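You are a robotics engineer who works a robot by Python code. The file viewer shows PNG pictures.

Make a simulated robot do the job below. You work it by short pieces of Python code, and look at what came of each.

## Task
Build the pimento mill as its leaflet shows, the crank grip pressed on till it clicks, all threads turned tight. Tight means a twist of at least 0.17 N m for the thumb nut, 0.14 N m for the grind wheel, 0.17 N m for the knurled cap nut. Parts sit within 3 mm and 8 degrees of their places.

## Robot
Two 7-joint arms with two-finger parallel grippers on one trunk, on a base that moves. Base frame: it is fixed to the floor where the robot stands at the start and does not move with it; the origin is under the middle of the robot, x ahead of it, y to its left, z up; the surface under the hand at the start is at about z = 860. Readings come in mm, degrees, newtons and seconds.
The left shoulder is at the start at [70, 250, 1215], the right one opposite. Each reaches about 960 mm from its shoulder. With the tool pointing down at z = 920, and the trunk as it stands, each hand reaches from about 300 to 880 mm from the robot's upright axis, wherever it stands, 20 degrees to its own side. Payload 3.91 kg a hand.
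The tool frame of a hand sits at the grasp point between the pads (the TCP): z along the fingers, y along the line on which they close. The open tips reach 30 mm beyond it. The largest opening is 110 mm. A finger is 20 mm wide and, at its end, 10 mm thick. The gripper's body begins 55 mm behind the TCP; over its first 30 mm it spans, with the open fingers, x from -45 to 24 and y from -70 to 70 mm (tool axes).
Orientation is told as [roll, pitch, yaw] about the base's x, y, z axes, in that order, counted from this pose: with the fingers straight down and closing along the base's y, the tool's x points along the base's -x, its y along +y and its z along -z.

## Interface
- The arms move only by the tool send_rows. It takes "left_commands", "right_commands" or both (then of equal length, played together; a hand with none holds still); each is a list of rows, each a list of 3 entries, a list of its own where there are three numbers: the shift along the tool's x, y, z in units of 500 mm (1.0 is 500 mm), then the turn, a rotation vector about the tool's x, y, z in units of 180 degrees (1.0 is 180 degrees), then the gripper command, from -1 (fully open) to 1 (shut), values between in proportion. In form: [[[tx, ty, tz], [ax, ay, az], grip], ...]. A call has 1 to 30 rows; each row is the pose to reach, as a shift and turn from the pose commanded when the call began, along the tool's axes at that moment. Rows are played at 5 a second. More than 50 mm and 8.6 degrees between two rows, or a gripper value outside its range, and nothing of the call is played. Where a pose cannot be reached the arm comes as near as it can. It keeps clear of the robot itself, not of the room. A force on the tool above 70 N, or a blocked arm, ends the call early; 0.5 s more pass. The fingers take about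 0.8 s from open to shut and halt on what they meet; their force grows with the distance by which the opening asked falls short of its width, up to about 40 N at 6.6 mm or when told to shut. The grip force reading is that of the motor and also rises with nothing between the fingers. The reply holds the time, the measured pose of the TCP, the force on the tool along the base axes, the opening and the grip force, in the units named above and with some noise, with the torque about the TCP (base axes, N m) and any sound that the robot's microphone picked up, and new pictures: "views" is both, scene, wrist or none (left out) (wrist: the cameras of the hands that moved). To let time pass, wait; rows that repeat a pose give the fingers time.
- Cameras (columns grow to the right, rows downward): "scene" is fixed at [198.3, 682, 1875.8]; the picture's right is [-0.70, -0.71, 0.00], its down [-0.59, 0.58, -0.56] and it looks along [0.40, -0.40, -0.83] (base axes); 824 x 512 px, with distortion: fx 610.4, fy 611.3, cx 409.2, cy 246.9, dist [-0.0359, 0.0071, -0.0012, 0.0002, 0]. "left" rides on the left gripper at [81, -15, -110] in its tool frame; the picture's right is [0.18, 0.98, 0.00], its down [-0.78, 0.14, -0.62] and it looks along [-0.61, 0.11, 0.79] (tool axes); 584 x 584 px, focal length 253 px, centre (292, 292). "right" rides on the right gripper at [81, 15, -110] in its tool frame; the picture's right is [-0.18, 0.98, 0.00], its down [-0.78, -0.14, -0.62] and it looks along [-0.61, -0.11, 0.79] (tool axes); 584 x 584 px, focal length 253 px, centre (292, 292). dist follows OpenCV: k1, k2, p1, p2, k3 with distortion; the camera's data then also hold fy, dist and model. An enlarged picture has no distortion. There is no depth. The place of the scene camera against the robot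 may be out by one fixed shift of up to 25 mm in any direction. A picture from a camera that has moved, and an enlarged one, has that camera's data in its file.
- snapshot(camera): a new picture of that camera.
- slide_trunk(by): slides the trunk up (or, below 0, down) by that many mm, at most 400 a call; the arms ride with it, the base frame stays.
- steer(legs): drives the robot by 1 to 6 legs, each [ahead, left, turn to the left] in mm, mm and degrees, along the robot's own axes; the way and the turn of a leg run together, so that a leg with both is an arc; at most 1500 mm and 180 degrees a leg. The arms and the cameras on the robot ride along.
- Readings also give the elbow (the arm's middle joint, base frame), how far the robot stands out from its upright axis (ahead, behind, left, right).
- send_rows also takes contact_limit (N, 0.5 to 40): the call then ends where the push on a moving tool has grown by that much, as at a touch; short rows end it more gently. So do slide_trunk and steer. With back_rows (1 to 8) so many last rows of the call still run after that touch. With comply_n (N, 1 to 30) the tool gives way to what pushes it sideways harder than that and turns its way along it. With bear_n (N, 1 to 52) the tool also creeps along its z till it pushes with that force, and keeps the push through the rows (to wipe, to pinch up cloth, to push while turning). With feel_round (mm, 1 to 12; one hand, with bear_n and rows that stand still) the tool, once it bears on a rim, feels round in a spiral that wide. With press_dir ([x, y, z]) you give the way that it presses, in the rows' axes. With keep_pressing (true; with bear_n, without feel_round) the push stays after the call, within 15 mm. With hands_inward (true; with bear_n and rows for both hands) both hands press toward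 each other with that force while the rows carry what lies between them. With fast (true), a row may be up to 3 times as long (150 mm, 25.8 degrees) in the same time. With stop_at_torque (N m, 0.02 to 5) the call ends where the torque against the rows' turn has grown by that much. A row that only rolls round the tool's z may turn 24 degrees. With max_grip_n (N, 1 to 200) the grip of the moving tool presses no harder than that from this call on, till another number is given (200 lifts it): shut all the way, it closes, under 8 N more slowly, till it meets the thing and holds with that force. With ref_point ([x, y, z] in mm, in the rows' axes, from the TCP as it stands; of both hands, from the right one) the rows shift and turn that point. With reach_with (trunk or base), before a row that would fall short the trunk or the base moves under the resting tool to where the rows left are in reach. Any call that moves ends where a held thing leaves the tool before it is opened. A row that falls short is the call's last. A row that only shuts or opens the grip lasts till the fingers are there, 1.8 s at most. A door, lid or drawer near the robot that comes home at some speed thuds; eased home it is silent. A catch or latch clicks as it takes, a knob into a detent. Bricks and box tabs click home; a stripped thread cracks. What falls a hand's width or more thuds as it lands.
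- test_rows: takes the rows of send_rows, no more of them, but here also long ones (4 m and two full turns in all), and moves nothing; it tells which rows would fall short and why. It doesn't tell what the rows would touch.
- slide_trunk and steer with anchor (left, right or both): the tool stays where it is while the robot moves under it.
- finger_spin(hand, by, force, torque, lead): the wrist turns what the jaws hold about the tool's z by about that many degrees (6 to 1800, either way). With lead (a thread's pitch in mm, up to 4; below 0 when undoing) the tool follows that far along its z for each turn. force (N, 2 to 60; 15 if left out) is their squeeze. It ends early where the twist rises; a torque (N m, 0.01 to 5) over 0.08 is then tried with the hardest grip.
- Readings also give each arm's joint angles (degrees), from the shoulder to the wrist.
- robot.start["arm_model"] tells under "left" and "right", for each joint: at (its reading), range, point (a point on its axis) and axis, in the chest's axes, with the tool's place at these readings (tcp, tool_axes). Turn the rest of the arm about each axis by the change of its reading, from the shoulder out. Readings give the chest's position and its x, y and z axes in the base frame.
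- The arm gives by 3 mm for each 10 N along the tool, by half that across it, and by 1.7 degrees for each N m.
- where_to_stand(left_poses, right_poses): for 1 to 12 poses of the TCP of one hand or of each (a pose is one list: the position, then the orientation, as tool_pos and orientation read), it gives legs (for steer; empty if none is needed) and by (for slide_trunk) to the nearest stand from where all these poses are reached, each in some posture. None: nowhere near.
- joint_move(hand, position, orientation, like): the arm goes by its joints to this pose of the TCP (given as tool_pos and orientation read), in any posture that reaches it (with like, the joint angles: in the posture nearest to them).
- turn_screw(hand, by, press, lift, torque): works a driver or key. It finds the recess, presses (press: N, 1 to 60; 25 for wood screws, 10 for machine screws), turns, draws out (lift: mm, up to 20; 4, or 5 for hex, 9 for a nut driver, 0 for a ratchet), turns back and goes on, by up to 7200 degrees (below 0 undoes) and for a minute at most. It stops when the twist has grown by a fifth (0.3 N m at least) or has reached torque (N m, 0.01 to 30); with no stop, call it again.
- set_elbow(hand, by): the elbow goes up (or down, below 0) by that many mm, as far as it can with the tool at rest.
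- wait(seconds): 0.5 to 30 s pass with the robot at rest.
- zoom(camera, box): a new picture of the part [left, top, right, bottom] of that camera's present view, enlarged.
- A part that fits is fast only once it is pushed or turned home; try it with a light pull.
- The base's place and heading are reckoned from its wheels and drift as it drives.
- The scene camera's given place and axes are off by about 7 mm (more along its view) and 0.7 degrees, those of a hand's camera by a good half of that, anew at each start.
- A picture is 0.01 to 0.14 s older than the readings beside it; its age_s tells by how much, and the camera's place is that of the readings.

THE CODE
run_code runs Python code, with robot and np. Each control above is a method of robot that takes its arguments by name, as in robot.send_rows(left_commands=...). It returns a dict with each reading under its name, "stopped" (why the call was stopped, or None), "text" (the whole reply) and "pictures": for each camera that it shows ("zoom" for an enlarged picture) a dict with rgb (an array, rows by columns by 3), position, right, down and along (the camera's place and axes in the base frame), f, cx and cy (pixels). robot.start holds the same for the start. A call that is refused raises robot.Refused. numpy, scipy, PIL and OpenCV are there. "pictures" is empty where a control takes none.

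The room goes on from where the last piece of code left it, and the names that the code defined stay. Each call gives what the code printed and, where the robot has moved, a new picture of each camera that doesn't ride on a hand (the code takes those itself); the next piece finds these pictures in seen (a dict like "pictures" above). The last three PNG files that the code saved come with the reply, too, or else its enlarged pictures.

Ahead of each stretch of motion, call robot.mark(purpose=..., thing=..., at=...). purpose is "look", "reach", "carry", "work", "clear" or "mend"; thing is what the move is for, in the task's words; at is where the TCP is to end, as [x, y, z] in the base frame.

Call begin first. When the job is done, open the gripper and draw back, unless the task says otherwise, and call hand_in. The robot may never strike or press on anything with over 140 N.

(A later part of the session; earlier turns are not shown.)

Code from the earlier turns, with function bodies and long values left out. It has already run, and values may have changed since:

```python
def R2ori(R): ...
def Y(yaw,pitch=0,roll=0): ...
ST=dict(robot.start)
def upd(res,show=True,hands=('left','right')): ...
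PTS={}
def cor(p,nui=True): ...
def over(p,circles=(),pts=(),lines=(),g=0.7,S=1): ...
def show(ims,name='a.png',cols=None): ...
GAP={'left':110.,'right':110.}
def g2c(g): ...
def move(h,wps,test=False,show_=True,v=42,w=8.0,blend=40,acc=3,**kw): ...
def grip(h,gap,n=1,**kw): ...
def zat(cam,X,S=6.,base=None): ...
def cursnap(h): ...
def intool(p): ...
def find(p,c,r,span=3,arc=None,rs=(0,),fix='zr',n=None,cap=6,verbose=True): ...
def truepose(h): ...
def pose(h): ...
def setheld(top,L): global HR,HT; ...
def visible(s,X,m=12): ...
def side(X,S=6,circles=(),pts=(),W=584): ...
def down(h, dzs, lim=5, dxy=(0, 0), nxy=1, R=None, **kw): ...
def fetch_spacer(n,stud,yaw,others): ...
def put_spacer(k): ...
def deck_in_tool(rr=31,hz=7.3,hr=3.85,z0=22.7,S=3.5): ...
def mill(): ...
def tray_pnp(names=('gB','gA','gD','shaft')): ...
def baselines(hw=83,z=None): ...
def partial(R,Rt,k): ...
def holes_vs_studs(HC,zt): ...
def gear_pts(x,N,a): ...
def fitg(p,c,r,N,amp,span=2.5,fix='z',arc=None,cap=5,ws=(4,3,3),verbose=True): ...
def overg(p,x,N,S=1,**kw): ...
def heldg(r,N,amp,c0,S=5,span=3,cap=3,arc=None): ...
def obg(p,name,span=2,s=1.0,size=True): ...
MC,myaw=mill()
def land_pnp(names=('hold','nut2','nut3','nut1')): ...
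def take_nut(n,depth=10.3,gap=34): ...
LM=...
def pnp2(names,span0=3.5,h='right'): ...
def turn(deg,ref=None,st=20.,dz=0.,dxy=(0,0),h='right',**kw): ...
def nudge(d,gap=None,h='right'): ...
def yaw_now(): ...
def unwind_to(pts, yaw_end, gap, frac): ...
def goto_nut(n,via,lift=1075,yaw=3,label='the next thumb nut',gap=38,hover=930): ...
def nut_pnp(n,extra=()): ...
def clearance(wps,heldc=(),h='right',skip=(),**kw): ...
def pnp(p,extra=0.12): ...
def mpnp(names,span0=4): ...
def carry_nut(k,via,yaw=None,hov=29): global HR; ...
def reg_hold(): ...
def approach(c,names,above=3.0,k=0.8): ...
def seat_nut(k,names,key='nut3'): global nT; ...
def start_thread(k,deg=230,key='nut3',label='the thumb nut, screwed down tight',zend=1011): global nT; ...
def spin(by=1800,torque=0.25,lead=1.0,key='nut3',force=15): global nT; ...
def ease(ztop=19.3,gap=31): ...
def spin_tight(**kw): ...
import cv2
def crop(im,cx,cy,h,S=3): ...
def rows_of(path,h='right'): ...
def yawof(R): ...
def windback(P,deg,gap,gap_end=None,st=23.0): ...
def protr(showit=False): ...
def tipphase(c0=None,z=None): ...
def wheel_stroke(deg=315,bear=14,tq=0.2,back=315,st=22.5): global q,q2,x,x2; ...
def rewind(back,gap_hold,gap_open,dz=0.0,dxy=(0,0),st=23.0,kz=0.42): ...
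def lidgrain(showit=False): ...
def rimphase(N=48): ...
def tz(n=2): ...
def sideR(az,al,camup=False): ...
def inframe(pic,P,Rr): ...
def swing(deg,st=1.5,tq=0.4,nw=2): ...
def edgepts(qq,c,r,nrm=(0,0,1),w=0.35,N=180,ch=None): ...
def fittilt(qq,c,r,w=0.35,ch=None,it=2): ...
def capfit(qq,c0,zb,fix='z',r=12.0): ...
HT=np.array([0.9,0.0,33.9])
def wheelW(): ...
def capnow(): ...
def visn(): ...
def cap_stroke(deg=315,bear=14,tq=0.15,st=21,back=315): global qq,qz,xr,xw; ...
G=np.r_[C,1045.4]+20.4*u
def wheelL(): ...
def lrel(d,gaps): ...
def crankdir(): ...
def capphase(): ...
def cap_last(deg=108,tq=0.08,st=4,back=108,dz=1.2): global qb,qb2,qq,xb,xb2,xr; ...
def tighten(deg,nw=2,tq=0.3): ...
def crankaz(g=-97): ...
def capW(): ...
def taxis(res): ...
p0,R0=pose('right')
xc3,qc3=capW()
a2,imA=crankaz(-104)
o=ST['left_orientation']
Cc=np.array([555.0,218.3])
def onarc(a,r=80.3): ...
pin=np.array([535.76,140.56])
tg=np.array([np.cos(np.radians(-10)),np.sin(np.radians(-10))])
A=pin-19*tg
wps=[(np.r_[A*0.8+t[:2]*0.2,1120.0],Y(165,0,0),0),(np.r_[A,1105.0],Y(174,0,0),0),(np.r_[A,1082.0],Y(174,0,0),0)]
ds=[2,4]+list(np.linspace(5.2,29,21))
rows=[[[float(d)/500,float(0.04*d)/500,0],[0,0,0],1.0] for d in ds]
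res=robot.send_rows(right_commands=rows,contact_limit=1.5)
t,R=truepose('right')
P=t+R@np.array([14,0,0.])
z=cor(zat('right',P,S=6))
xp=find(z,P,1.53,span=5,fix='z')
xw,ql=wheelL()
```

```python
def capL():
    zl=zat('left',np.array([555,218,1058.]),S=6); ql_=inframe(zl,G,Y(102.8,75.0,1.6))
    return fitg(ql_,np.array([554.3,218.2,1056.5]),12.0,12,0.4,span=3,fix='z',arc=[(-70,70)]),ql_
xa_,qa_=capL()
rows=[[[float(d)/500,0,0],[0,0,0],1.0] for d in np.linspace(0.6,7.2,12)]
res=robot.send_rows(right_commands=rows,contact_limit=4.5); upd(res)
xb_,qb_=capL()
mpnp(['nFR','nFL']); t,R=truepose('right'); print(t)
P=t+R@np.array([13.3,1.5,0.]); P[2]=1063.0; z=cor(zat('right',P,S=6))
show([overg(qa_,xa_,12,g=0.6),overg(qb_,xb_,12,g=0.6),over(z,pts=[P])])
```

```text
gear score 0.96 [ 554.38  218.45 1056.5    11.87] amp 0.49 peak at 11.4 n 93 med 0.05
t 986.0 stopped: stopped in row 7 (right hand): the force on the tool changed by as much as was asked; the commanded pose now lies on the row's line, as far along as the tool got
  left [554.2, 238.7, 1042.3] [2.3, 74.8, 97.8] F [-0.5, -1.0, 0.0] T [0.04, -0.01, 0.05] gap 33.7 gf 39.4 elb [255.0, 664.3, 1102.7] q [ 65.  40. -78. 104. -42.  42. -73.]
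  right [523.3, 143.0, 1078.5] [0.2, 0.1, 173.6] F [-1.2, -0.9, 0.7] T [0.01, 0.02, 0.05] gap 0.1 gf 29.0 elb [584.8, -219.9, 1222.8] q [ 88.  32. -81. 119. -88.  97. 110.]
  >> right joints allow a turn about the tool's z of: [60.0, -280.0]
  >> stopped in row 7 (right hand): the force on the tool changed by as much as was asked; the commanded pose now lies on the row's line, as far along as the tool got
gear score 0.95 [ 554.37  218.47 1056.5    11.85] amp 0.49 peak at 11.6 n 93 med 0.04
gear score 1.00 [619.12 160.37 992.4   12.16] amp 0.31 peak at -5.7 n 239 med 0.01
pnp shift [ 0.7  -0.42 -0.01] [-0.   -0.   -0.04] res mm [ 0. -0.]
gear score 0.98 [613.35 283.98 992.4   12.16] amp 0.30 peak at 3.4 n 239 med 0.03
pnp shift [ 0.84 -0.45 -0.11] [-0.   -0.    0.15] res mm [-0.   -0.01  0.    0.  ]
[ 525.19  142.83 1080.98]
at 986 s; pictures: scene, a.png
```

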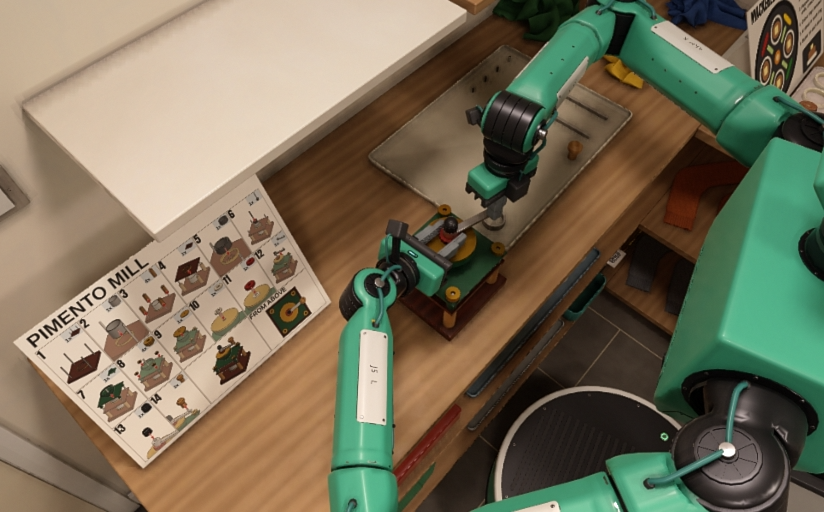

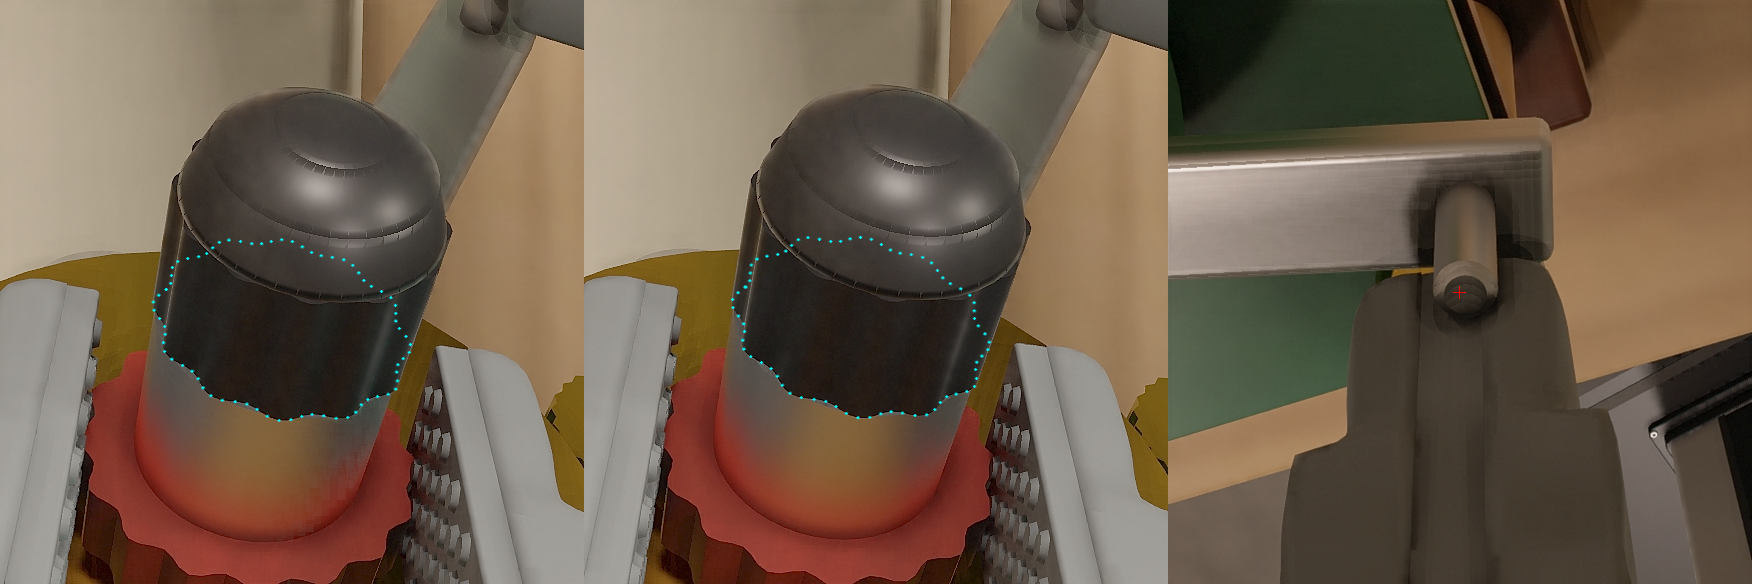

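```python
robot.mark(purpose='work',thing='the crank, turned square as the leaflet shows',at=[547.0,237.0,1045.0])
res=swing(-15.0,st=2.2,tq=0.5,nw=0)
mpnp(['nFR','nFL']); t,R=truepose('right')
P=np.r_[onarc(-87),1063.0]; z=cor(zat('right',P,S=6)); xp=find(z,P,1.53,span=4,fix='z')
zq=cor(zat('right',np.array([555,218,1066.]),S=6)); xring=find(zq,np.array([555,218.3,1069.6]),12,span=2.5,fix='z',arc=[(-75,75)])
print(xp,xring,np.degrees(np.arctan2(xp[1]-xring[1],xp[0]-xring[0])),myaw)
show([over(z,[xp]),over(zq,[xring]),cursnap('right')])
```

```text
t 987.7 stopped: None
  left [547.2, 236.3, 1043.0] [1.6, 74.9, 111.9] F [-3.4, 0.7, -0.1] T [-0.01, 0.02, -0.09] gap 33.7 gf 39.4 elb [238.3, 683.1, 1129.1] q [ 68.  45. -85. 113. -51.  21. -60.]
  right [524.5, 141.8, 1077.3] [0.2, 0.1, 173.6] F [0.9, 0.7, 0.0] T [0.03, 0.01, 0.0] gap 0.1 gf 29.2 elb [587.4, -220.0, 1222.6] q [ 88.  32. -82. 119. -89.  97. 110.]
  >> left joints allow a turn about the tool's z of: [130.0, -330.0]
twist about shaft [-0.03] right Tz [0.0]
gear score 1.00 [618.01 159.44 992.4   12.1 ] amp 0.30 peak at -5.7 n 239 med 0.02
pnp shift [1.77 0.49 0.08] [ 0.   -0.01 -0.07] res mm [-0. -0.]
gear score 0.99 [613.55 283.48 992.4   12.11] amp 0.30 peak at 3.3 n 239 med 0.04
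pnp shift [1.9  0.28 0.69] [ 0.01 -0.01  0.2 ] res mm [ 0.01 -0.02 -0.01  0.02]
score 0.91 circle [ 558.15  137.57 1063.      1.59] n 89 inl 86 med 0.15
score 0.98 circle [ 555.88  218.91 1069.6    11.95] n 37 inl 33 med 0.35
[ 558.15  137.57 1063.      1.59] [ 555.88  218.91 1069.6    11.95] -88.3971389784729 3.190937876423761
at 988 s; pictures: scene, a.png
```

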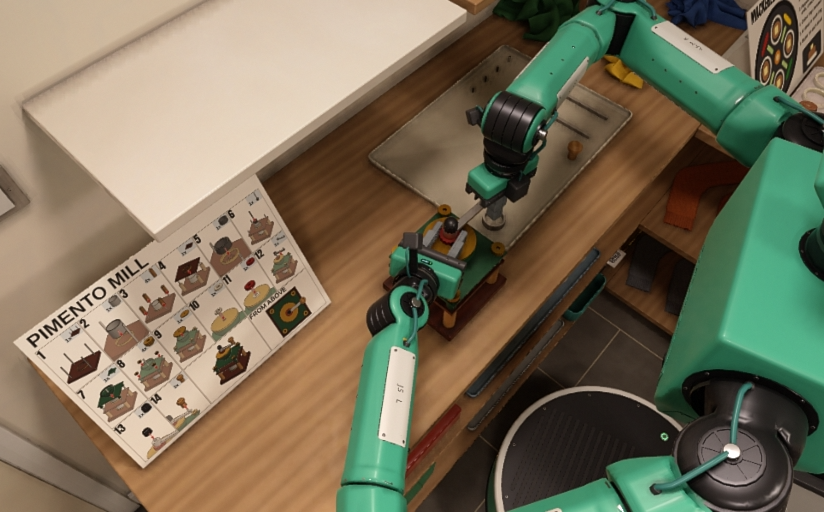

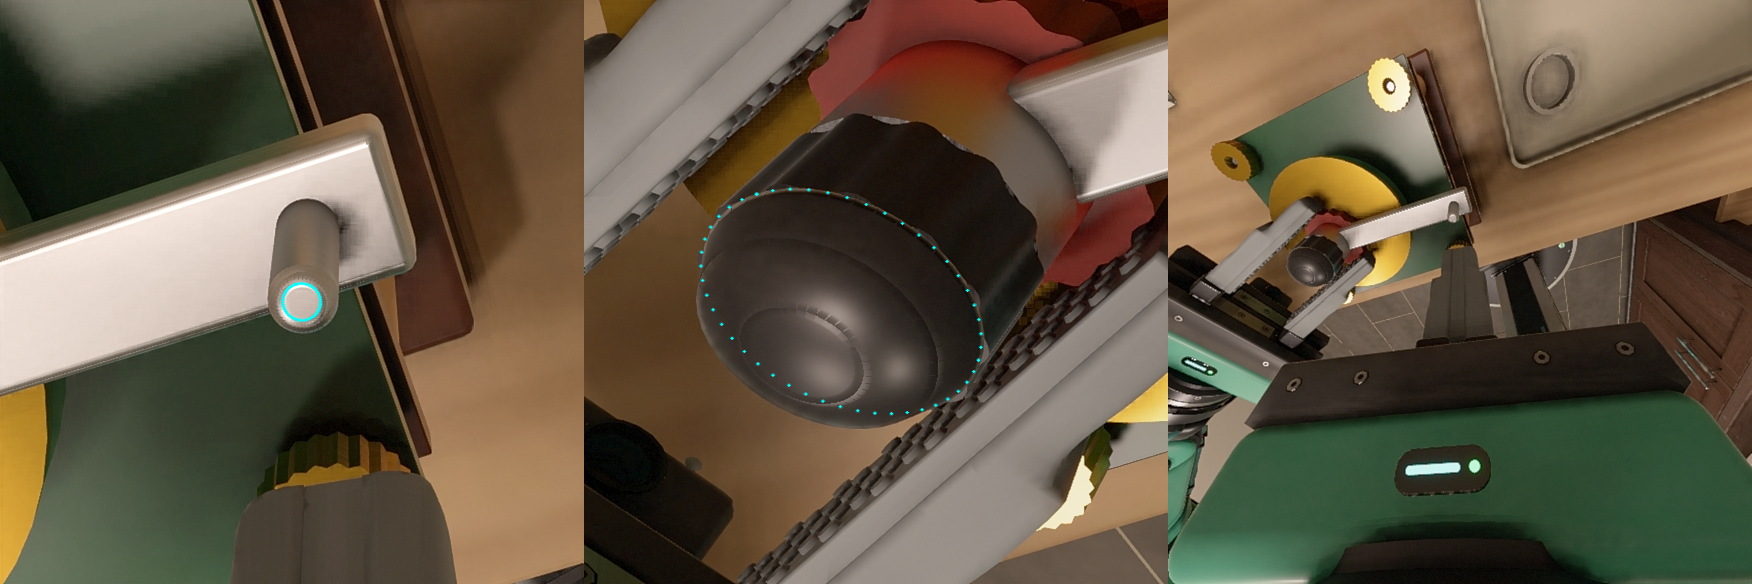

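```python
PTS['pinB']=np.array([558.3,137.6,1063.5]); LM['pinB']=(1.55,6,12)
W=PTS['gtop']; t,R=pose('right'); Rt=Y(183,0,0)
wps=[(np.array([527,105,1085.]),Y(175,0,0),6),
     (np.array([560,-60,1030.]),Y(180,0,0),44),
     (np.array([W[0],W[1]+25,975.]),Rt,48),
     (np.array([W[0],W[1],958.]),Rt,48)]
print(clearance(wps,blend=25,skip=('pinB',)))
tt=move('right',wps,blend=25,test=True)['text']; assert 'every row' in tt
robot.mark(purpose='reach',thing='the wooden crank grip',at=[float(W[0]),float(W[1]),920.0])
res=move('right',wps,blend=25); upd(res)
t,R=truepose('right'); print(t,R2ori(R))
zg=zat('right',W-[0,0,15],S=5)
show([cursnap('right'),over(cor(zg),[np.r_[W[:2],903,16.3],np.r_[W[:2],866.6,10]]),crop(side(W-[0,0,20],S=6),292,292,97)])
```

```text
clear: {'grip': 20, 'hopB': 34} shelf []
19.662869340025132
12 rows; every row is in reach
t 991.2 stopped: None
  right [580.3, -225.4, 956.1] [-0.1, 0.2, -177.0] F [-1.0, -0.6, -0.1] T [0.01, -0.04, -0.01] gap 48.1 gf 0.0 elb [343.6, -502.5, 1224.1] q [ 71.  88. -85. 123. -98.  78.  50.]
  >> right joints allow a turn about the tool's z of: [120.0, -220.0]
t 991.2 stopped: None
  left [547.3, 236.0, 1043.1] [1.6, 74.7, 111.8] F [-4.5, 1.1, -0.7] T [0.06, 0.07, -0.07] gap 33.7 gf 39.2 elb [237.9, 682.6, 1124.6] q [ 68.  45. -85. 113. -51.  22. -60.]
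  right [580.3, -225.4, 956.1] [-0.1, 0.2, -177.0] F [-1.0, -0.6, -0.1] T [0.01, -0.04, -0.01] gap 48.1 gf 0.0 elb [343.6, -502.5, 1224.1] q [ 71.  88. -85. 123. -98.  78.  50.]
  >> right joints allow a turn about the tool's z of: [120.0, -220.0]
[ 580.25 -226.07  959.03] [  -0.19    0.08 -176.95]
at 991 s; pictures: scene, a.png
```

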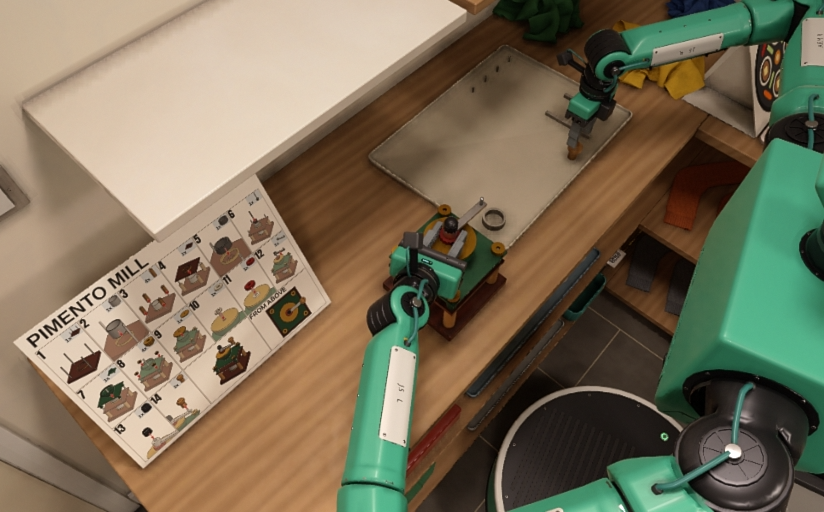

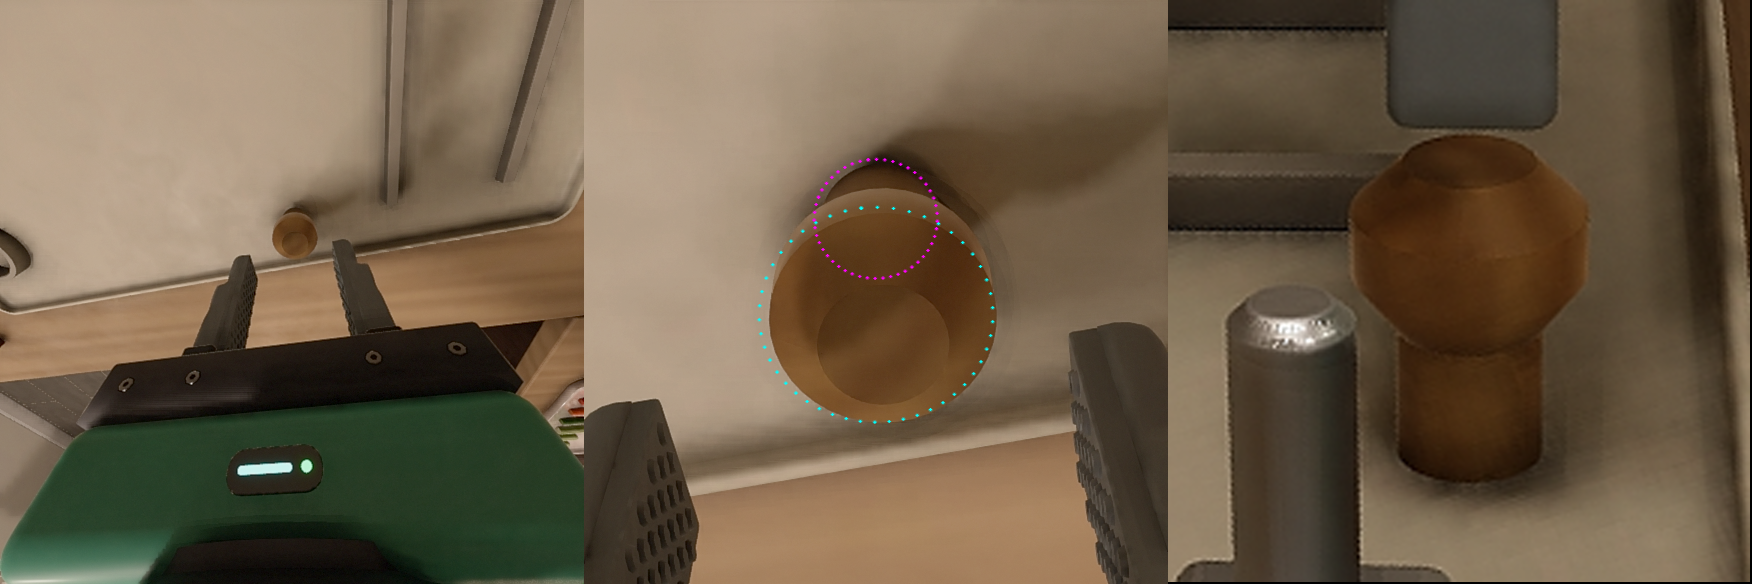

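```python
qg=intool(zg); c0=R.T@(np.r_[W[:2],903]-t)+[0,0.8,0]
x1=find(qg,c0,15.8,span=2,fix='z',rs=(-0.4,0,0.4))
x2_=find(qg,np.r_[x1[:2],x1[2]-6.3],9,span=2,fix='z',rs=(-0.5,0,0.5))
x3=find(qg,np.r_[x1[:2],959.03-866.6],10,span=2,fix='zr',arc=[(-55,55)])
imA=over(qg,[x1,x2_,x3])
p,R=pose('right')
d=R@(np.array(x1[:3])-[0,0,17.5])
res=move('right',[(p+d,Rt,43)],v=16,acc=6,blend=0,contact_limit=6)
t,R=truepose('right'); print(t)
zg=zat('right',t+R@np.array([0,0,24.]),S=4.5); qg=intool(zg)
y1=find(qg,np.array([0,0,17.5]),x1[3],span=3,fix='r')
y2=find(qg,np.r_[y1[:2],y1[2]-6.3],x2_[3],span=2,fix='r')
show([imA,over(qg,[y1,y2])])
```

```text
score 0.90 circle [ 1.82  1.66 56.03 15.91] n 89 inl 89 med 0.13
score 0.63 circle [ 1.49  1.6  49.73  9.  ] n 79 inl 77 med 0.08
score 0.76 circle [ 1.08  1.15 92.43 10.  ] n 27 inl 20 med 0.78
t 993.3 stopped: None
  right [582.6, -227.7, 917.9] [-0.2, -0.2, -177.0] F [0.1, 0.8, 0.3] T [-0.02, 0.02, 0.01] gap 44.0 gf 0.1 elb [352.8, -499.7, 1217.6] q [  67.   86.  -87.  121. -102.   74.   50.]
  >> right joints allow a turn about the tool's z of: [120.0, -220.0]
[ 583.28 -226.17  920.75]
score 0.90 circle [-0.77 -0.13 17.89 15.91] n 89 inl 88 med 0.16
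score 0.71 circle [-1.19 -0.23 11.5   9.  ] n 84 inl 84 med 0.09
at 993 s; pictures: scene, a.png
```

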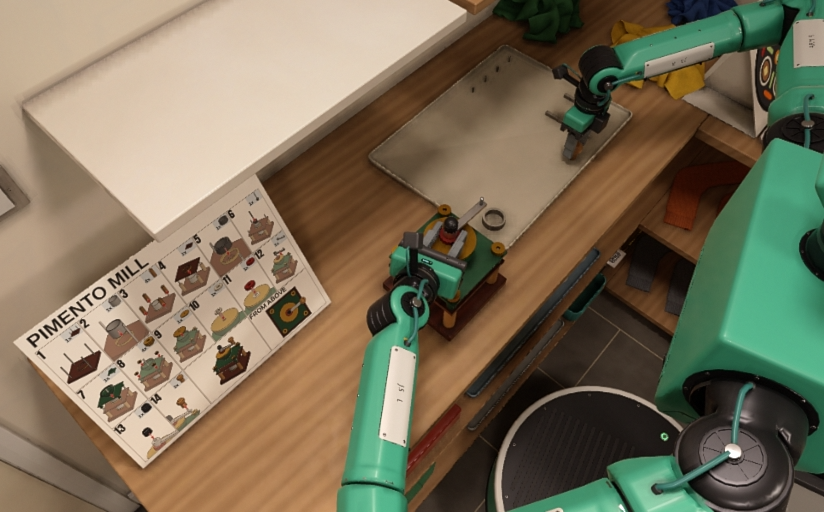

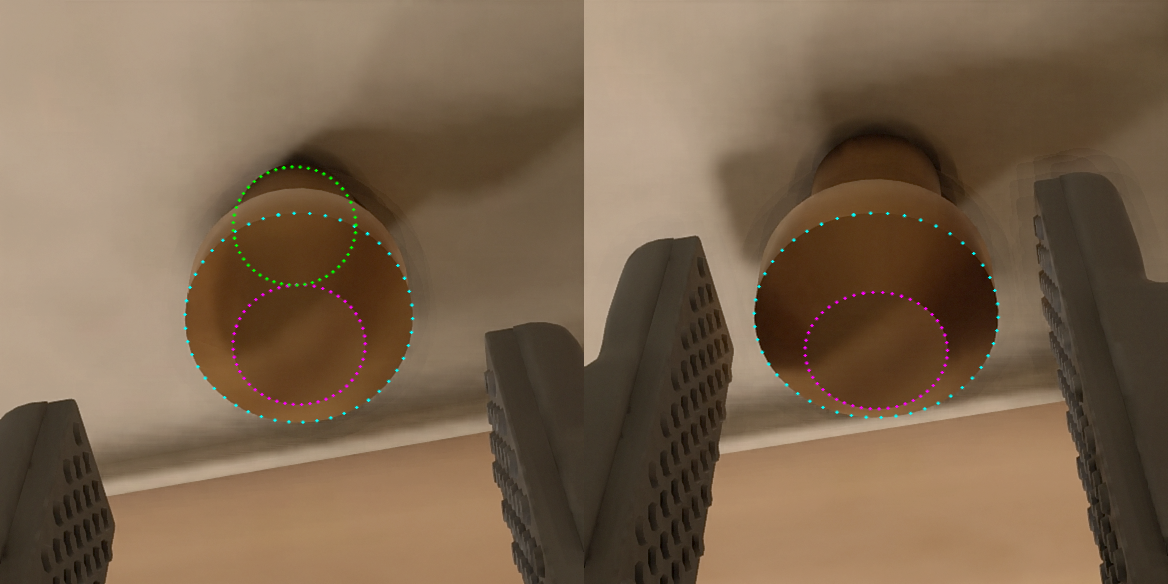

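```python
res=nudge([-0.6,-0.1,0.5],gap=38)
res=grip('right',23)
t,R=truepose('right')
def gripnow():
    t,R=truepose('right')
    zg=zat('right',t+R@np.array([0,0,24.]),S=4.5); qg=intool(zg)
    y2=find(qg,np.array([-0.6,0,11.2]),9.0,span=2.5,fix='r')
    y1=find(qg,np.r_[y2[:2],y2[2]+7],16.0,span=1.5,fix='r')
    return y1,y2,qg
y1,y2,qg=gripnow(); imA=over(qg,[y1,y2])
setheld(np.array([(y1[0]+y2[0])/2,(y1[1]+y2[1])/2,(y1[2]-7+y2[2])/2]),42.8)
p,R=pose('right'); S_=PTS['pinB']
end=np.array([S_[0],S_[1],S_[2]+20])-Rt@HT
wps=[(p+[0,0,50],R,23),
     (np.array([572,-90,1085.]),Rt,23),
     (np.array([561,70,1138.]),Rt,23),
     (end,Rt,23)]
print(end,clearance(wps,blend=35,skip=('grip',)))
tt=move('right',wps,blend=35,v=40,test=True)['text']; assert 'every row' in tt
robot.mark(purpose='carry',thing='the wooden crank grip, onto the crank pin',at=[float(S_[0]),float(S_[1]),1100.0])
res=move('right',wps,blend=35,v=40); upd(res)
r=mpnp(['nFR','nFL'])
t,R=truepose('right'); print(t,R2ori(R),'tip',t+R@HT)
y1,y2,qg=gripnow()
zp=cor(zat('right',S_,S=6))
show([imA,over(qg,[y1,y2]),over(zp,[np.r_[S_,1.55],np.r_[S_-[0,0,19],3]]),zat('left',S_+[0,0,10],S=5),cursnap('right')],cols=3)
```

```text
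t 994.1 stopped: None
  right [582.4, -227.9, 917.9] [0.2, -0.5, -177.0] F [0.1, -0.3, -0.7] T [0.01, 0.0, 0.01] gap 38.2 gf 0.0 elb [355.7, -500.4, 1215.5] q [  67.   86.  -87.  121. -102.   74.   50.]
  >> right joints allow a turn about the tool's z of: [120.0, -220.0]
t 994.9 stopped: None
  right [582.3, -227.4, 917.7] [0.1, -0.2, -177.1] F [-0.4, 1.0, 0.4] T [-0.03, -0.01, 0.01] gap 30.1 gf 39.4 elb [355.3, -501.3, 1217.0] q [  67.   86.  -87.  121. -102.   74.   50.]
  >> right joints allow a turn about the tool's z of: [120.0, -220.0]
score 0.69 circle [-1.05 -0.01 11.3   9.  ] n 85 inl 83 med 0.14
score 0.77 circle [-1.06 -0.06 18.4  16.  ] n 89 inl 81 med 0.21
held tip [-0.91 -0.08 54.15] [   0.06   -0.2  -177.05]
clear: {'pinB': 45} shelf []
[ 559.21  137.57 1137.65] 44.678681571767086
14 rows; every row is in reach
t 998.7 stopped: None
  right [558.2, 136.7, 1135.2] [0.0, 0.0, -177.0] F [-1.8, 0.9, -0.2] T [0.05, -0.02, 0.02] gap 30.1 gf 39.8 elb [582.1, -223.1, 1250.8] q [ 92.  33. -78. 113. -83. 101.  95.]
  >> right joints allow a turn about the tool's z of: [80.0, -260.0]
t 998.7 stopped: None
  left [547.3, 236.4, 1043.0] [1.9, 74.9, 112.0] F [-3.2, 0.5, 0.2] T [0.0, 0.06, -0.03] gap 33.7 gf 39.7 elb [237.9, 682.6, 1124.6] q [ 68.  45. -85. 113. -51.  21. -60.]
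  right [558.2, 136.7, 1135.2] [0.0, 0.0, -177.0] F [-1.8, 0.9, -0.2] T [0.05, -0.02, 0.02] gap 30.1 gf 39.8 elb [582.1, -223.1, 1250.8] q [ 92.  33. -78. 113. -83. 101.  95.]
  >> right joints allow a turn about the tool's z of: [80.0, -260.0]
gear score 1.00 [618.09 159.62 992.4   12.2 ] amp 0.31 peak at -5.7 n 239 med 0.02
pnp shift [ 1.69  0.29 -0.03] [ 0.   -0.01 -0.07] res mm [-0.   -0.01]
gear score 1.00 [613.36 284.14 992.4   12.18] amp 0.30 peak at 3.4 n 239 med 0.02
pnp shift [ 1.76  0.41 -0.41] [-0.   -0.01  0.13] res mm [-0.02 -0.01  0.02 -0.  ]
[ 560.03  137.95 1137.3 ] [  -0.04    0.14 -176.87] tip [ 559.25  138.03 1083.15]
score 0.72 circle [-0.9   0.01 11.1   9.  ] n 88 inl 85 med 0.17
score 0.68 circle [-0.91 -0.04 18.2  16.  ] n 81 inl 65 med 0.33
at 999 s; pictures: scene, a.png
```

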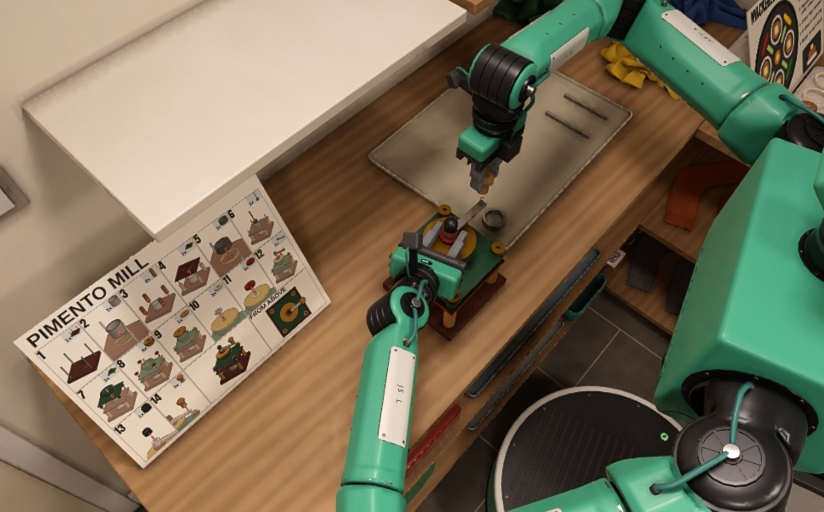

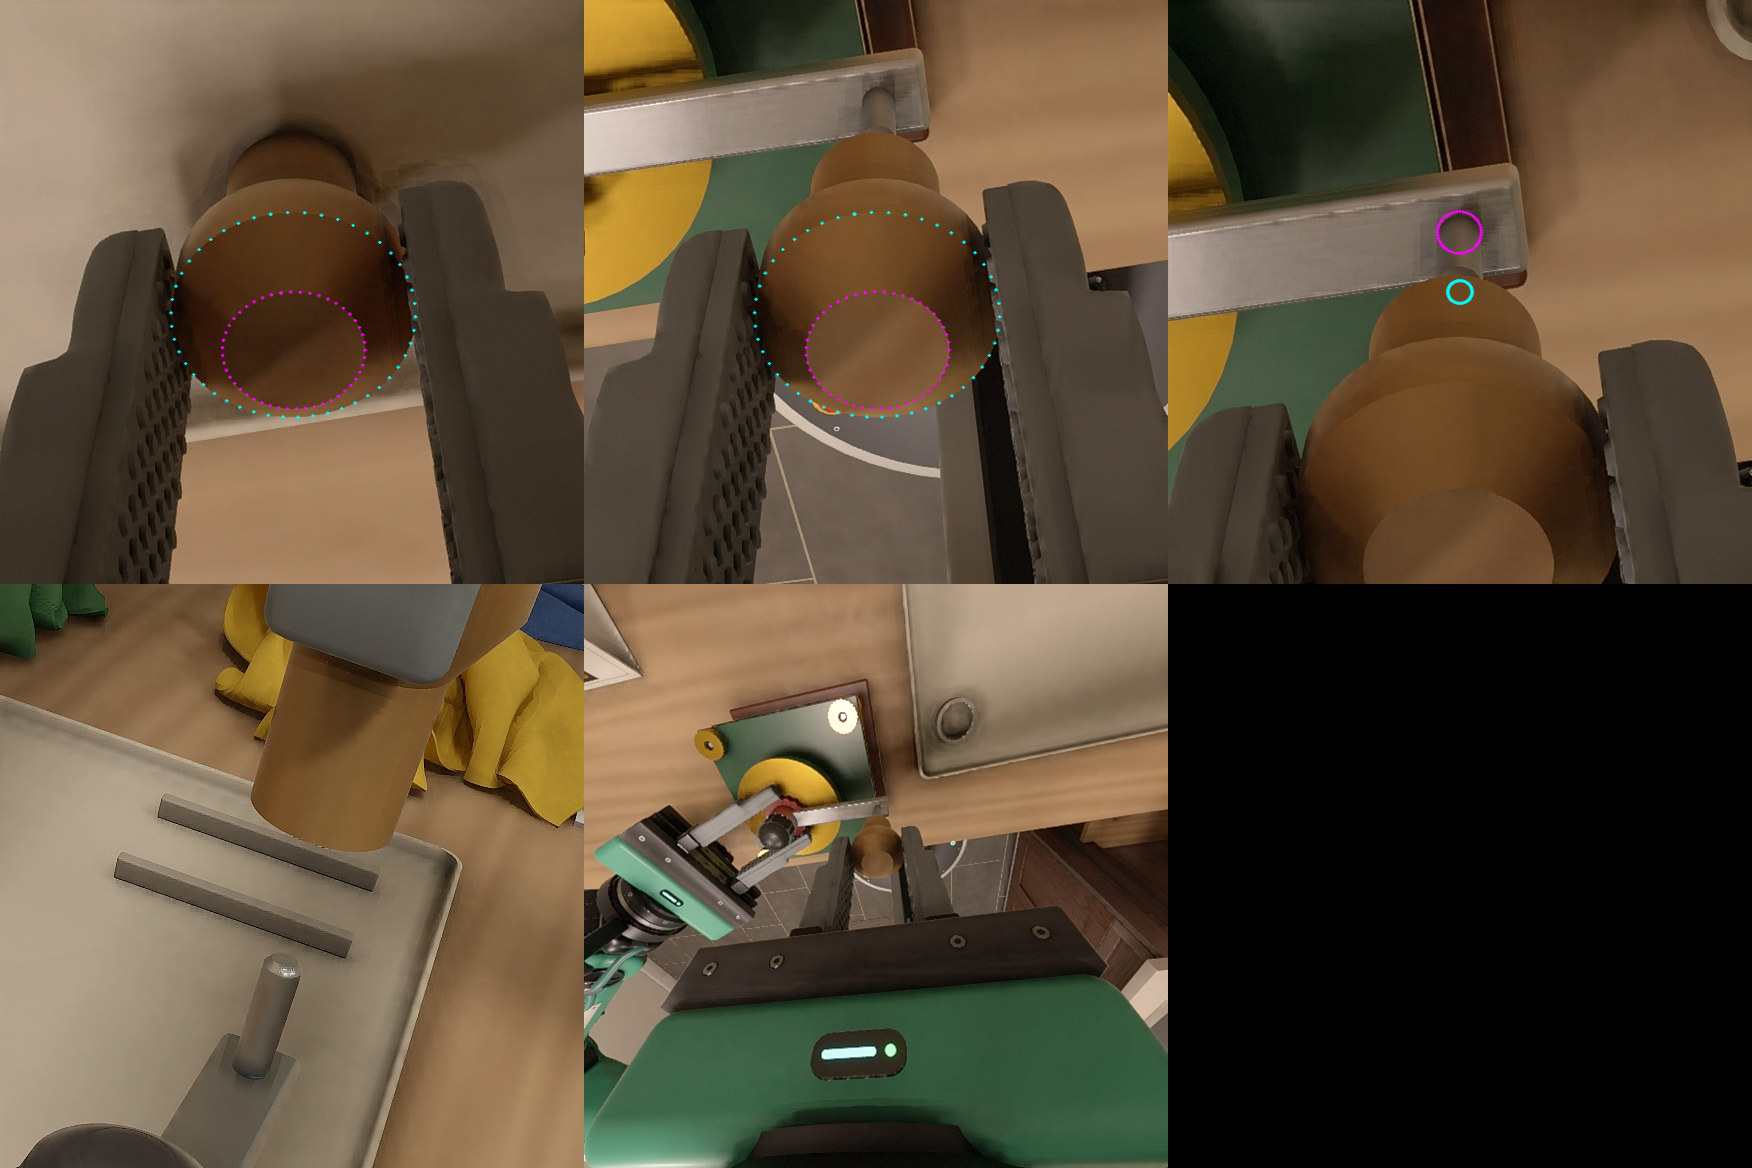

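```python
e=approach(S_,['nFR','nFL'],above=3.0)
t,R=truepose('right'); print(t,R2ori(R),'tip',t+R@HT,e)
zp=cor(zat('right',S_,S=6))
show([over(zp,[np.r_[t+R@HT,10],np.r_[S_-[0,0,19],3]]),side(S_,S=6)])
```

```text
t 999.6 stopped: None
  right [559.4, 136.5, 1117.1] [0.0, 0.0, -177.0] F [-1.0, -0.9, -0.4] T [0.01, 0.04, 0.0] gap 30.1 gf 39.5 elb [583.3, -229.4, 1240.9] q [ 91.  34. -79. 114. -85. 100.  95.]
  >> right joints allow a turn about the tool's z of: [80.0, -260.0]
gear score 1.00 [618.7  158.56 992.4   12.07] amp 0.31 peak at -5.6 n 239 med 0.01
pnp shift [1.09 1.3  0.03] [ 0.01 -0.01 -0.08] res mm [-0.01 -0.  ]
gear score 1.00 [613.31 282.81 992.4   12.05] amp 0.30 peak at 3.4 n 239 med 0.02
pnp shift [1.33 1.09 1.79] [ 0.02 -0.    0.06] res mm [ 0.04 -0.02 -0.05  0.04]
to go [-0.75  0.87 -2.57] [   0.02    0.04 -176.88]
[ 559.92  136.72 1120.22] [   0.02    0.04 -176.88] tip [ 559.05  136.73 1066.07] [-0.75  0.87 -2.57]
at 1000 s; pictures: scene, a.png
```

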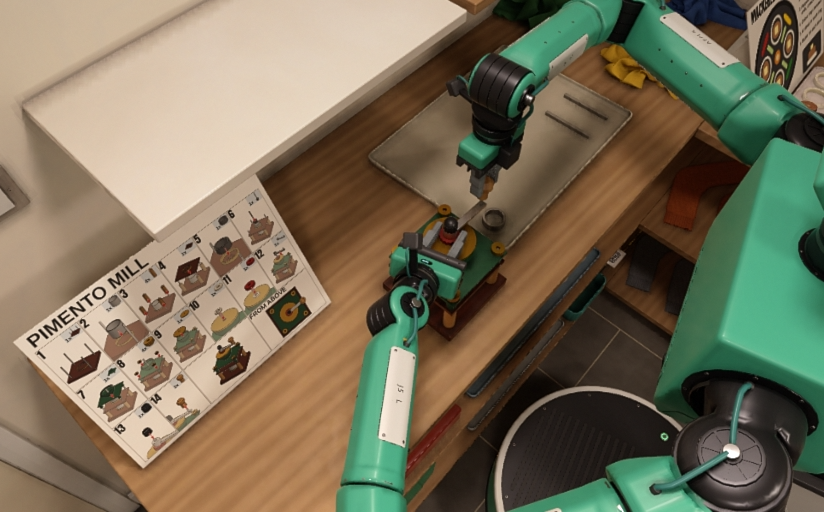

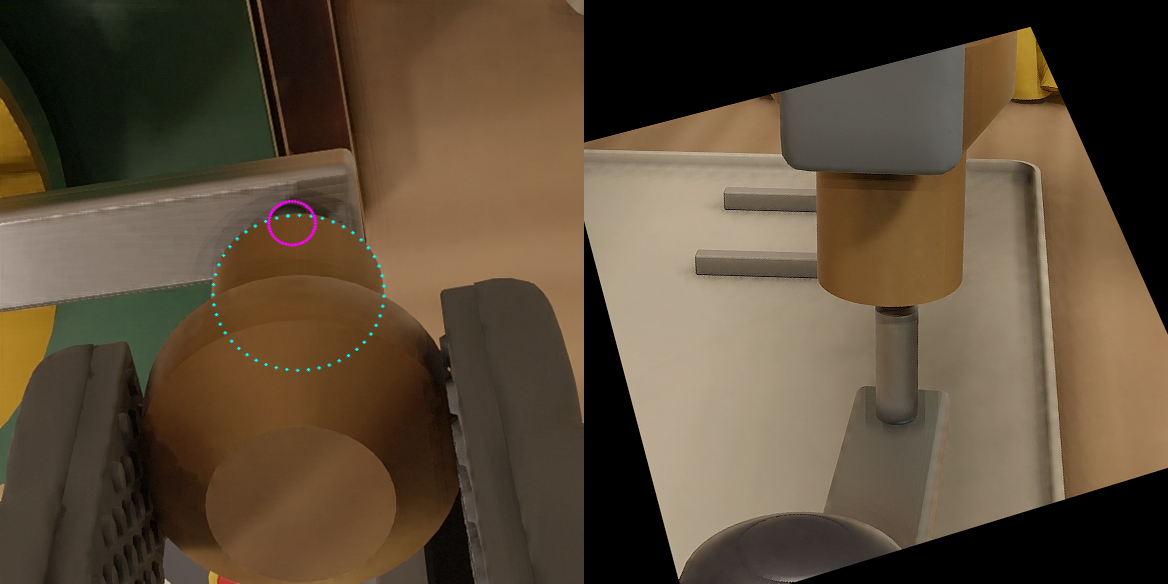

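```python
res=down('right',[(1.6,0.8),(7,1.1),(22.5,1.3)],lim=5,dxy=(-0.75,0.75),nxy=1); upd(res)
mpnp(['nFR','nFL'])
t,R=truepose('right'); print(t,R2ori(R),'tip',t+R@HT)
y1,y2,qg=gripnow()
show([over(qg,[y1,y2]),side(S_-[0,0,8],S=6)])
```

```text
t 1003.8 stopped: None
  right [558.6, 137.0, 1096.1] [0.0, -0.1, -177.1] F [-0.8, 0.3, 2.2] T [0.0, 0.05, 0.01] gap 30.1 gf 39.4 elb [584.2, -228.0, 1230.9] q [ 89.  34. -80. 114. -87.  99.  95.]
  >> right joints allow a turn about the tool's z of: [80.0, -260.0]
  >> heard: snap
t 1003.8 stopped: None
  left [547.2, 236.3, 1043.1] [1.1, 74.8, 111.4] F [-2.1, -0.8, 0.1] T [0.12, 0.02, -0.04] gap 33.7 gf 39.4 elb [235.5, 684.6, 1124.0] q [ 68.  45. -86. 113. -52.  21. -60.]
  right [558.6, 137.0, 1096.1] [0.0, -0.1, -177.1] F [-0.8, 0.3, 2.2] T [0.0, 0.05, 0.01] gap 30.1 gf 39.4 elb [584.2, -228.0, 1230.9] q [ 89.  34. -80. 114. -87.  99.  95.]
  >> right joints allow a turn about the tool's z of: [80.0, -260.0]
  >> heard: snap
gear score 0.99 [618.45 158.41 992.4   12.21] amp 0.31 peak at -5.6 n 239 med 0.02
pnp shift [1.34 1.46 0.03] [ 0.01 -0.01 -0.09] res mm [-0.01 -0.  ]
gear score 0.98 [613.26 284.16 992.4   12.17] amp 0.30 peak at 3.4 n 239 med 0.02
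pnp shift [ 1.39  1.57 -0.34] [ 0.   -0.01  0.07] res mm [-0.02 -0.01  0.01 -0.  ]
[ 558.96  137.61 1099.25] [   0.07   -0.07 -176.89] tip [ 557.98  137.57 1045.1 ]
score 0.69 circle [-0.76  0.01 10.98  9.  ] n 84 inl 83 med 0.11
score 0.71 circle [-0.77  0.02 18.02 16.  ] n 87 inl 71 med 0.22
at 1004 s; pictures: scene, a.png
```

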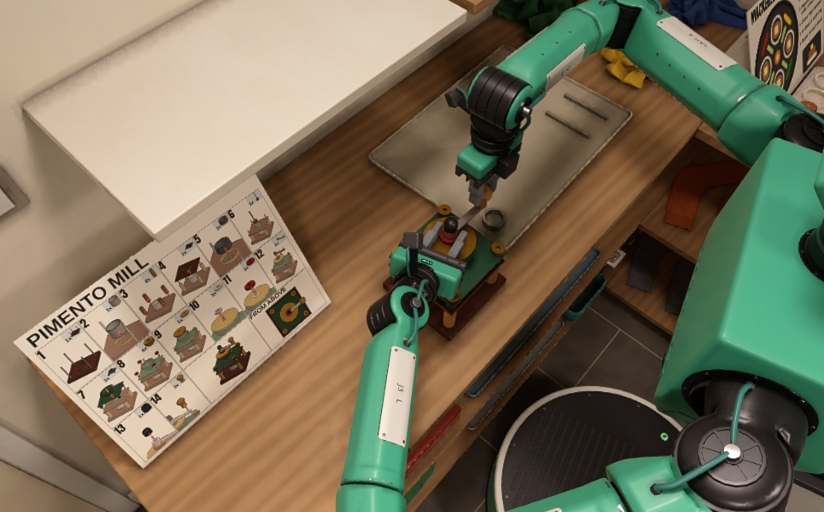

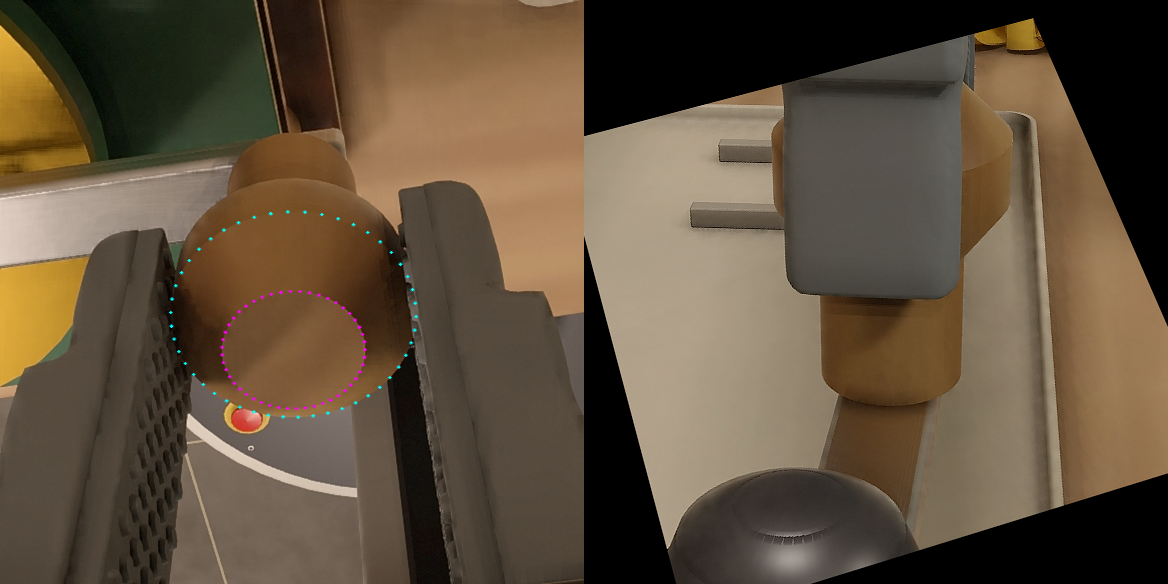

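```python
robot.mark(purpose='work',thing='the crank grip, pressed home and tried with a light pull',at=[559.0,137.6,1098.5])
res=down('right',[(5,0.8)],lim=6)
a=side(S_-[0,0,8],S=6)
rows=[[[0,0,-float(d)/500],[0,0,0],float(g2c(23))] for d in np.linspace(0.7,5.6,8)]
res=robot.send_rows(right_commands=rows,contact_limit=3.0); upd(res)
mpnp(['nFR','nFL'])
t,R=truepose('right'); print(t,R2ori(R),'tip',t+R@HT)
y1,y2,qg=gripnow()
show([a,side(S_-[0,0,8],S=6)])
```

```text
t 1005.1 stopped: stopped in row 4 (right hand): the force on the tool changed by as much as was asked; the commanded pose now lies on the row's line, as far along as the tool got
  right [558.5, 136.8, 1096.0] [0.0, -0.1, -177.1] F [-0.8, 0.3, 0.2] T [0.04, 0.04, 0.01] gap 30.1 gf 39.5 elb [584.7, -229.2, 1232.7] q [ 89.  34. -80. 115. -87.  99.  95.]
  >> right joints allow a turn about the tool's z of: [80.0, -260.0]
  >> stopped in row 4 (right hand): the force on the tool changed by as much as was asked; the commanded pose now lies on the row's line, as far along as the tool got
t 1006.6 stopped: stopped in row 5 (right hand): the force on the tool changed by as much as was asked; the commanded pose now lies on the row's line, as far along as the tool got
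  left [547.3, 236.2, 1043.1] [0.8, 74.7, 110.9] F [-1.2, 0.1, -0.7] T [0.01, 0.02, -0.03] gap 33.7 gf 39.5 elb [235.4, 685.7, 1127.7] q [ 68.  45. -86. 113. -52.  21. -60.]
  right [558.5, 136.8, 1096.1] [0.0, 0.0, -177.0] F [-0.5, 0.2, -0.5] T [-0.04, 0.06, 0.0] gap 30.1 gf 39.5 elb [584.7, -229.2, 1232.7] q [ 89.  34. -80. 115. -87.  99.  95.]
  >> right joints allow a turn about the tool's z of: [80.0, -260.0]
  >> stopped in row 5 (right hand): the force on the tool changed by as much as was asked; the commanded pose now lies on the row's line, as far along as the tool got
gear score 1.00 [618.56 158.5  992.4   12.22] amp 0.31 peak at -5.6 n 239 med 0.03
pnp shift [1.24 1.37 0.03] [ 0.01 -0.01 -0.08] res mm [-0.01 -0.  ]
gear score 0.99 [613.24 284.32 992.4   12.19] amp 0.30 peak at 3.4 n 239 med 0.02
pnp shift [ 1.26  1.52 -0.58] [-0.   -0.01  0.07] res mm [-0.03 -0.01  0.02 -0.01]
[ 558.71  137.4  1098.97] [   0.04    0.02 -176.86] tip [ 557.82  137.39 1044.82]
score 0.66 circle [-0.71  0.02 10.91  9.  ] n 82 inl 82 med 0.11
score 0.69 circle [-0.74  0.01 17.97 16.  ] n 83 inl 65 med 0.23
at 1007 s; pictures: scene, a.png
```

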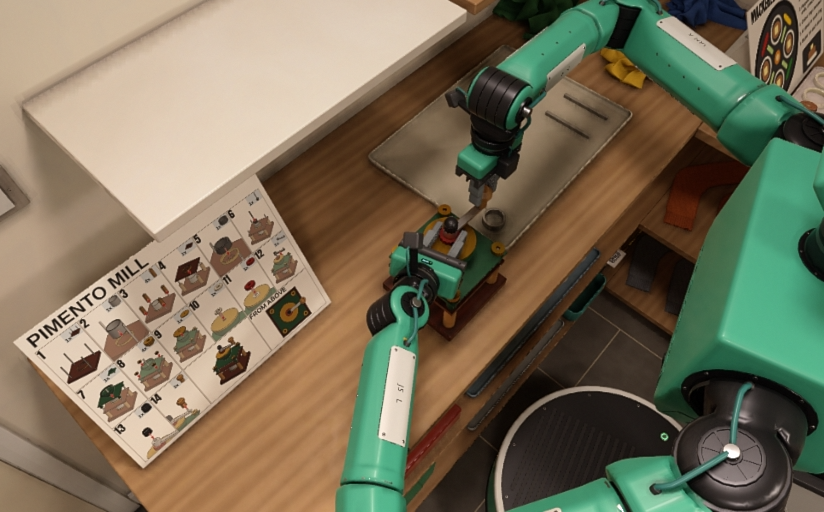

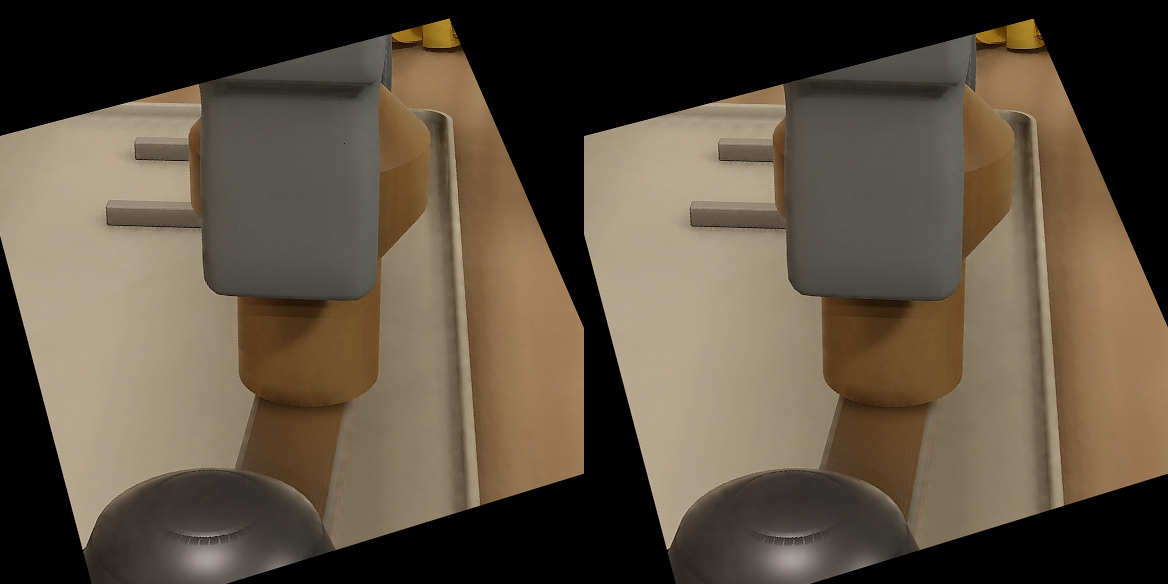

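```python
robot.mark(purpose='clear',thing='the finished pimento mill',at=[559.0,137.5,1135.0])
rl=[[[0,0,-d/500],[0,0,0],float(g2c(g))] for d,g in ((0,50),(8,52),(35,52),(70,52),(105,52),(125,52),(130,52))]
rr=[[[0,0,-d/500],[0,0,0],float(g2c(g))] for d,g in ((0,46),(3,48),(12,48),(22,48),(31,48),(36,48),(37,48))]
res=robot.send_rows(left_commands=rl,right_commands=rr); GAP['left']=52; GAP['right']=48; upd(res)
mpnp(['nFR','nFL'])
t,R=truepose('right')
zg=cor(zat('right',np.array([558,137.5,1085.]),S=6)); xg=find(zg,np.array([558,137.5,1087.5]),9.0,span=3,fix='r')
zq=cor(zat('right',np.array([555,218,1060.]),S=5)); xring=find(zq,np.array([555,218.3,1069.6]),12,span=2.5,fix='z',arc=[(-75,75)])
print('crank az',np.degrees(np.arctan2(xg[1]-xring[1],xg[0]-xring[0])))
zs=zat('scene',np.array([555,205,985.]),S=4.2)
show([over(zg,[xg]),over(zq,[xring]),cursnap('left'),zat('left',np.array([555,200,1040.]),S=2.6),cursnap('right'),cv2.resize(zs['rgb'][:,156:156+511],(584,584))],cols=3)
```

```text
t 1009.5 stopped: None
  left [503.5, 354.2, 1076.5] [1.3, 74.7, 111.6] F [0.2, 0.0, -0.5] T [-0.01, 0.0, 0.0] gap 51.9 gf 0.0 elb [127.4, 726.1, 1140.2] q [ 62.  61. -72. 117. -40.  36. -70.]
  right [557.1, 137.9, 1132.9] [0.0, -0.1, -177.1] F [0.2, -0.5, -0.5] T [0.02, -0.01, 0.0] gap 48.4 gf 0.1 elb [585.5, -224.9, 1251.0] q [ 92.  33. -78. 113. -83. 101.  95.]
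  >> left joints allow a turn about the tool's z of: [120.0, -300.0]
  >> right joints allow a turn about the tool's z of: [80.0, -260.0]
gear score 1.00 [619.37 159.94 992.4   12.16] amp 0.31 peak at -5.7 n 239 med 0.02
pnp shift [ 0.47 -0.01 -0.01] [-0.   -0.   -0.02] res mm [-0. -0.]
gear score 1.00 [613.34 283.61 992.4   12.12] amp 0.30 peak at 3.4 n 239 med 0.01
pnp shift [ 0.59 -0.02  0.48] [ 0.01 -0.    0.16] res mm [ 0.02 -0.01 -0.02  0.02]
score 0.63 circle [ 557.65  136.64 1087.33    9.  ] n 80 inl 80 med 0.13
score 0.98 circle [ 555.32  217.84 1069.6    11.68] n 37 inl 37 med 0.08
crank az -88.3526841875407
at 1009 s; pictures: scene, a.png
```

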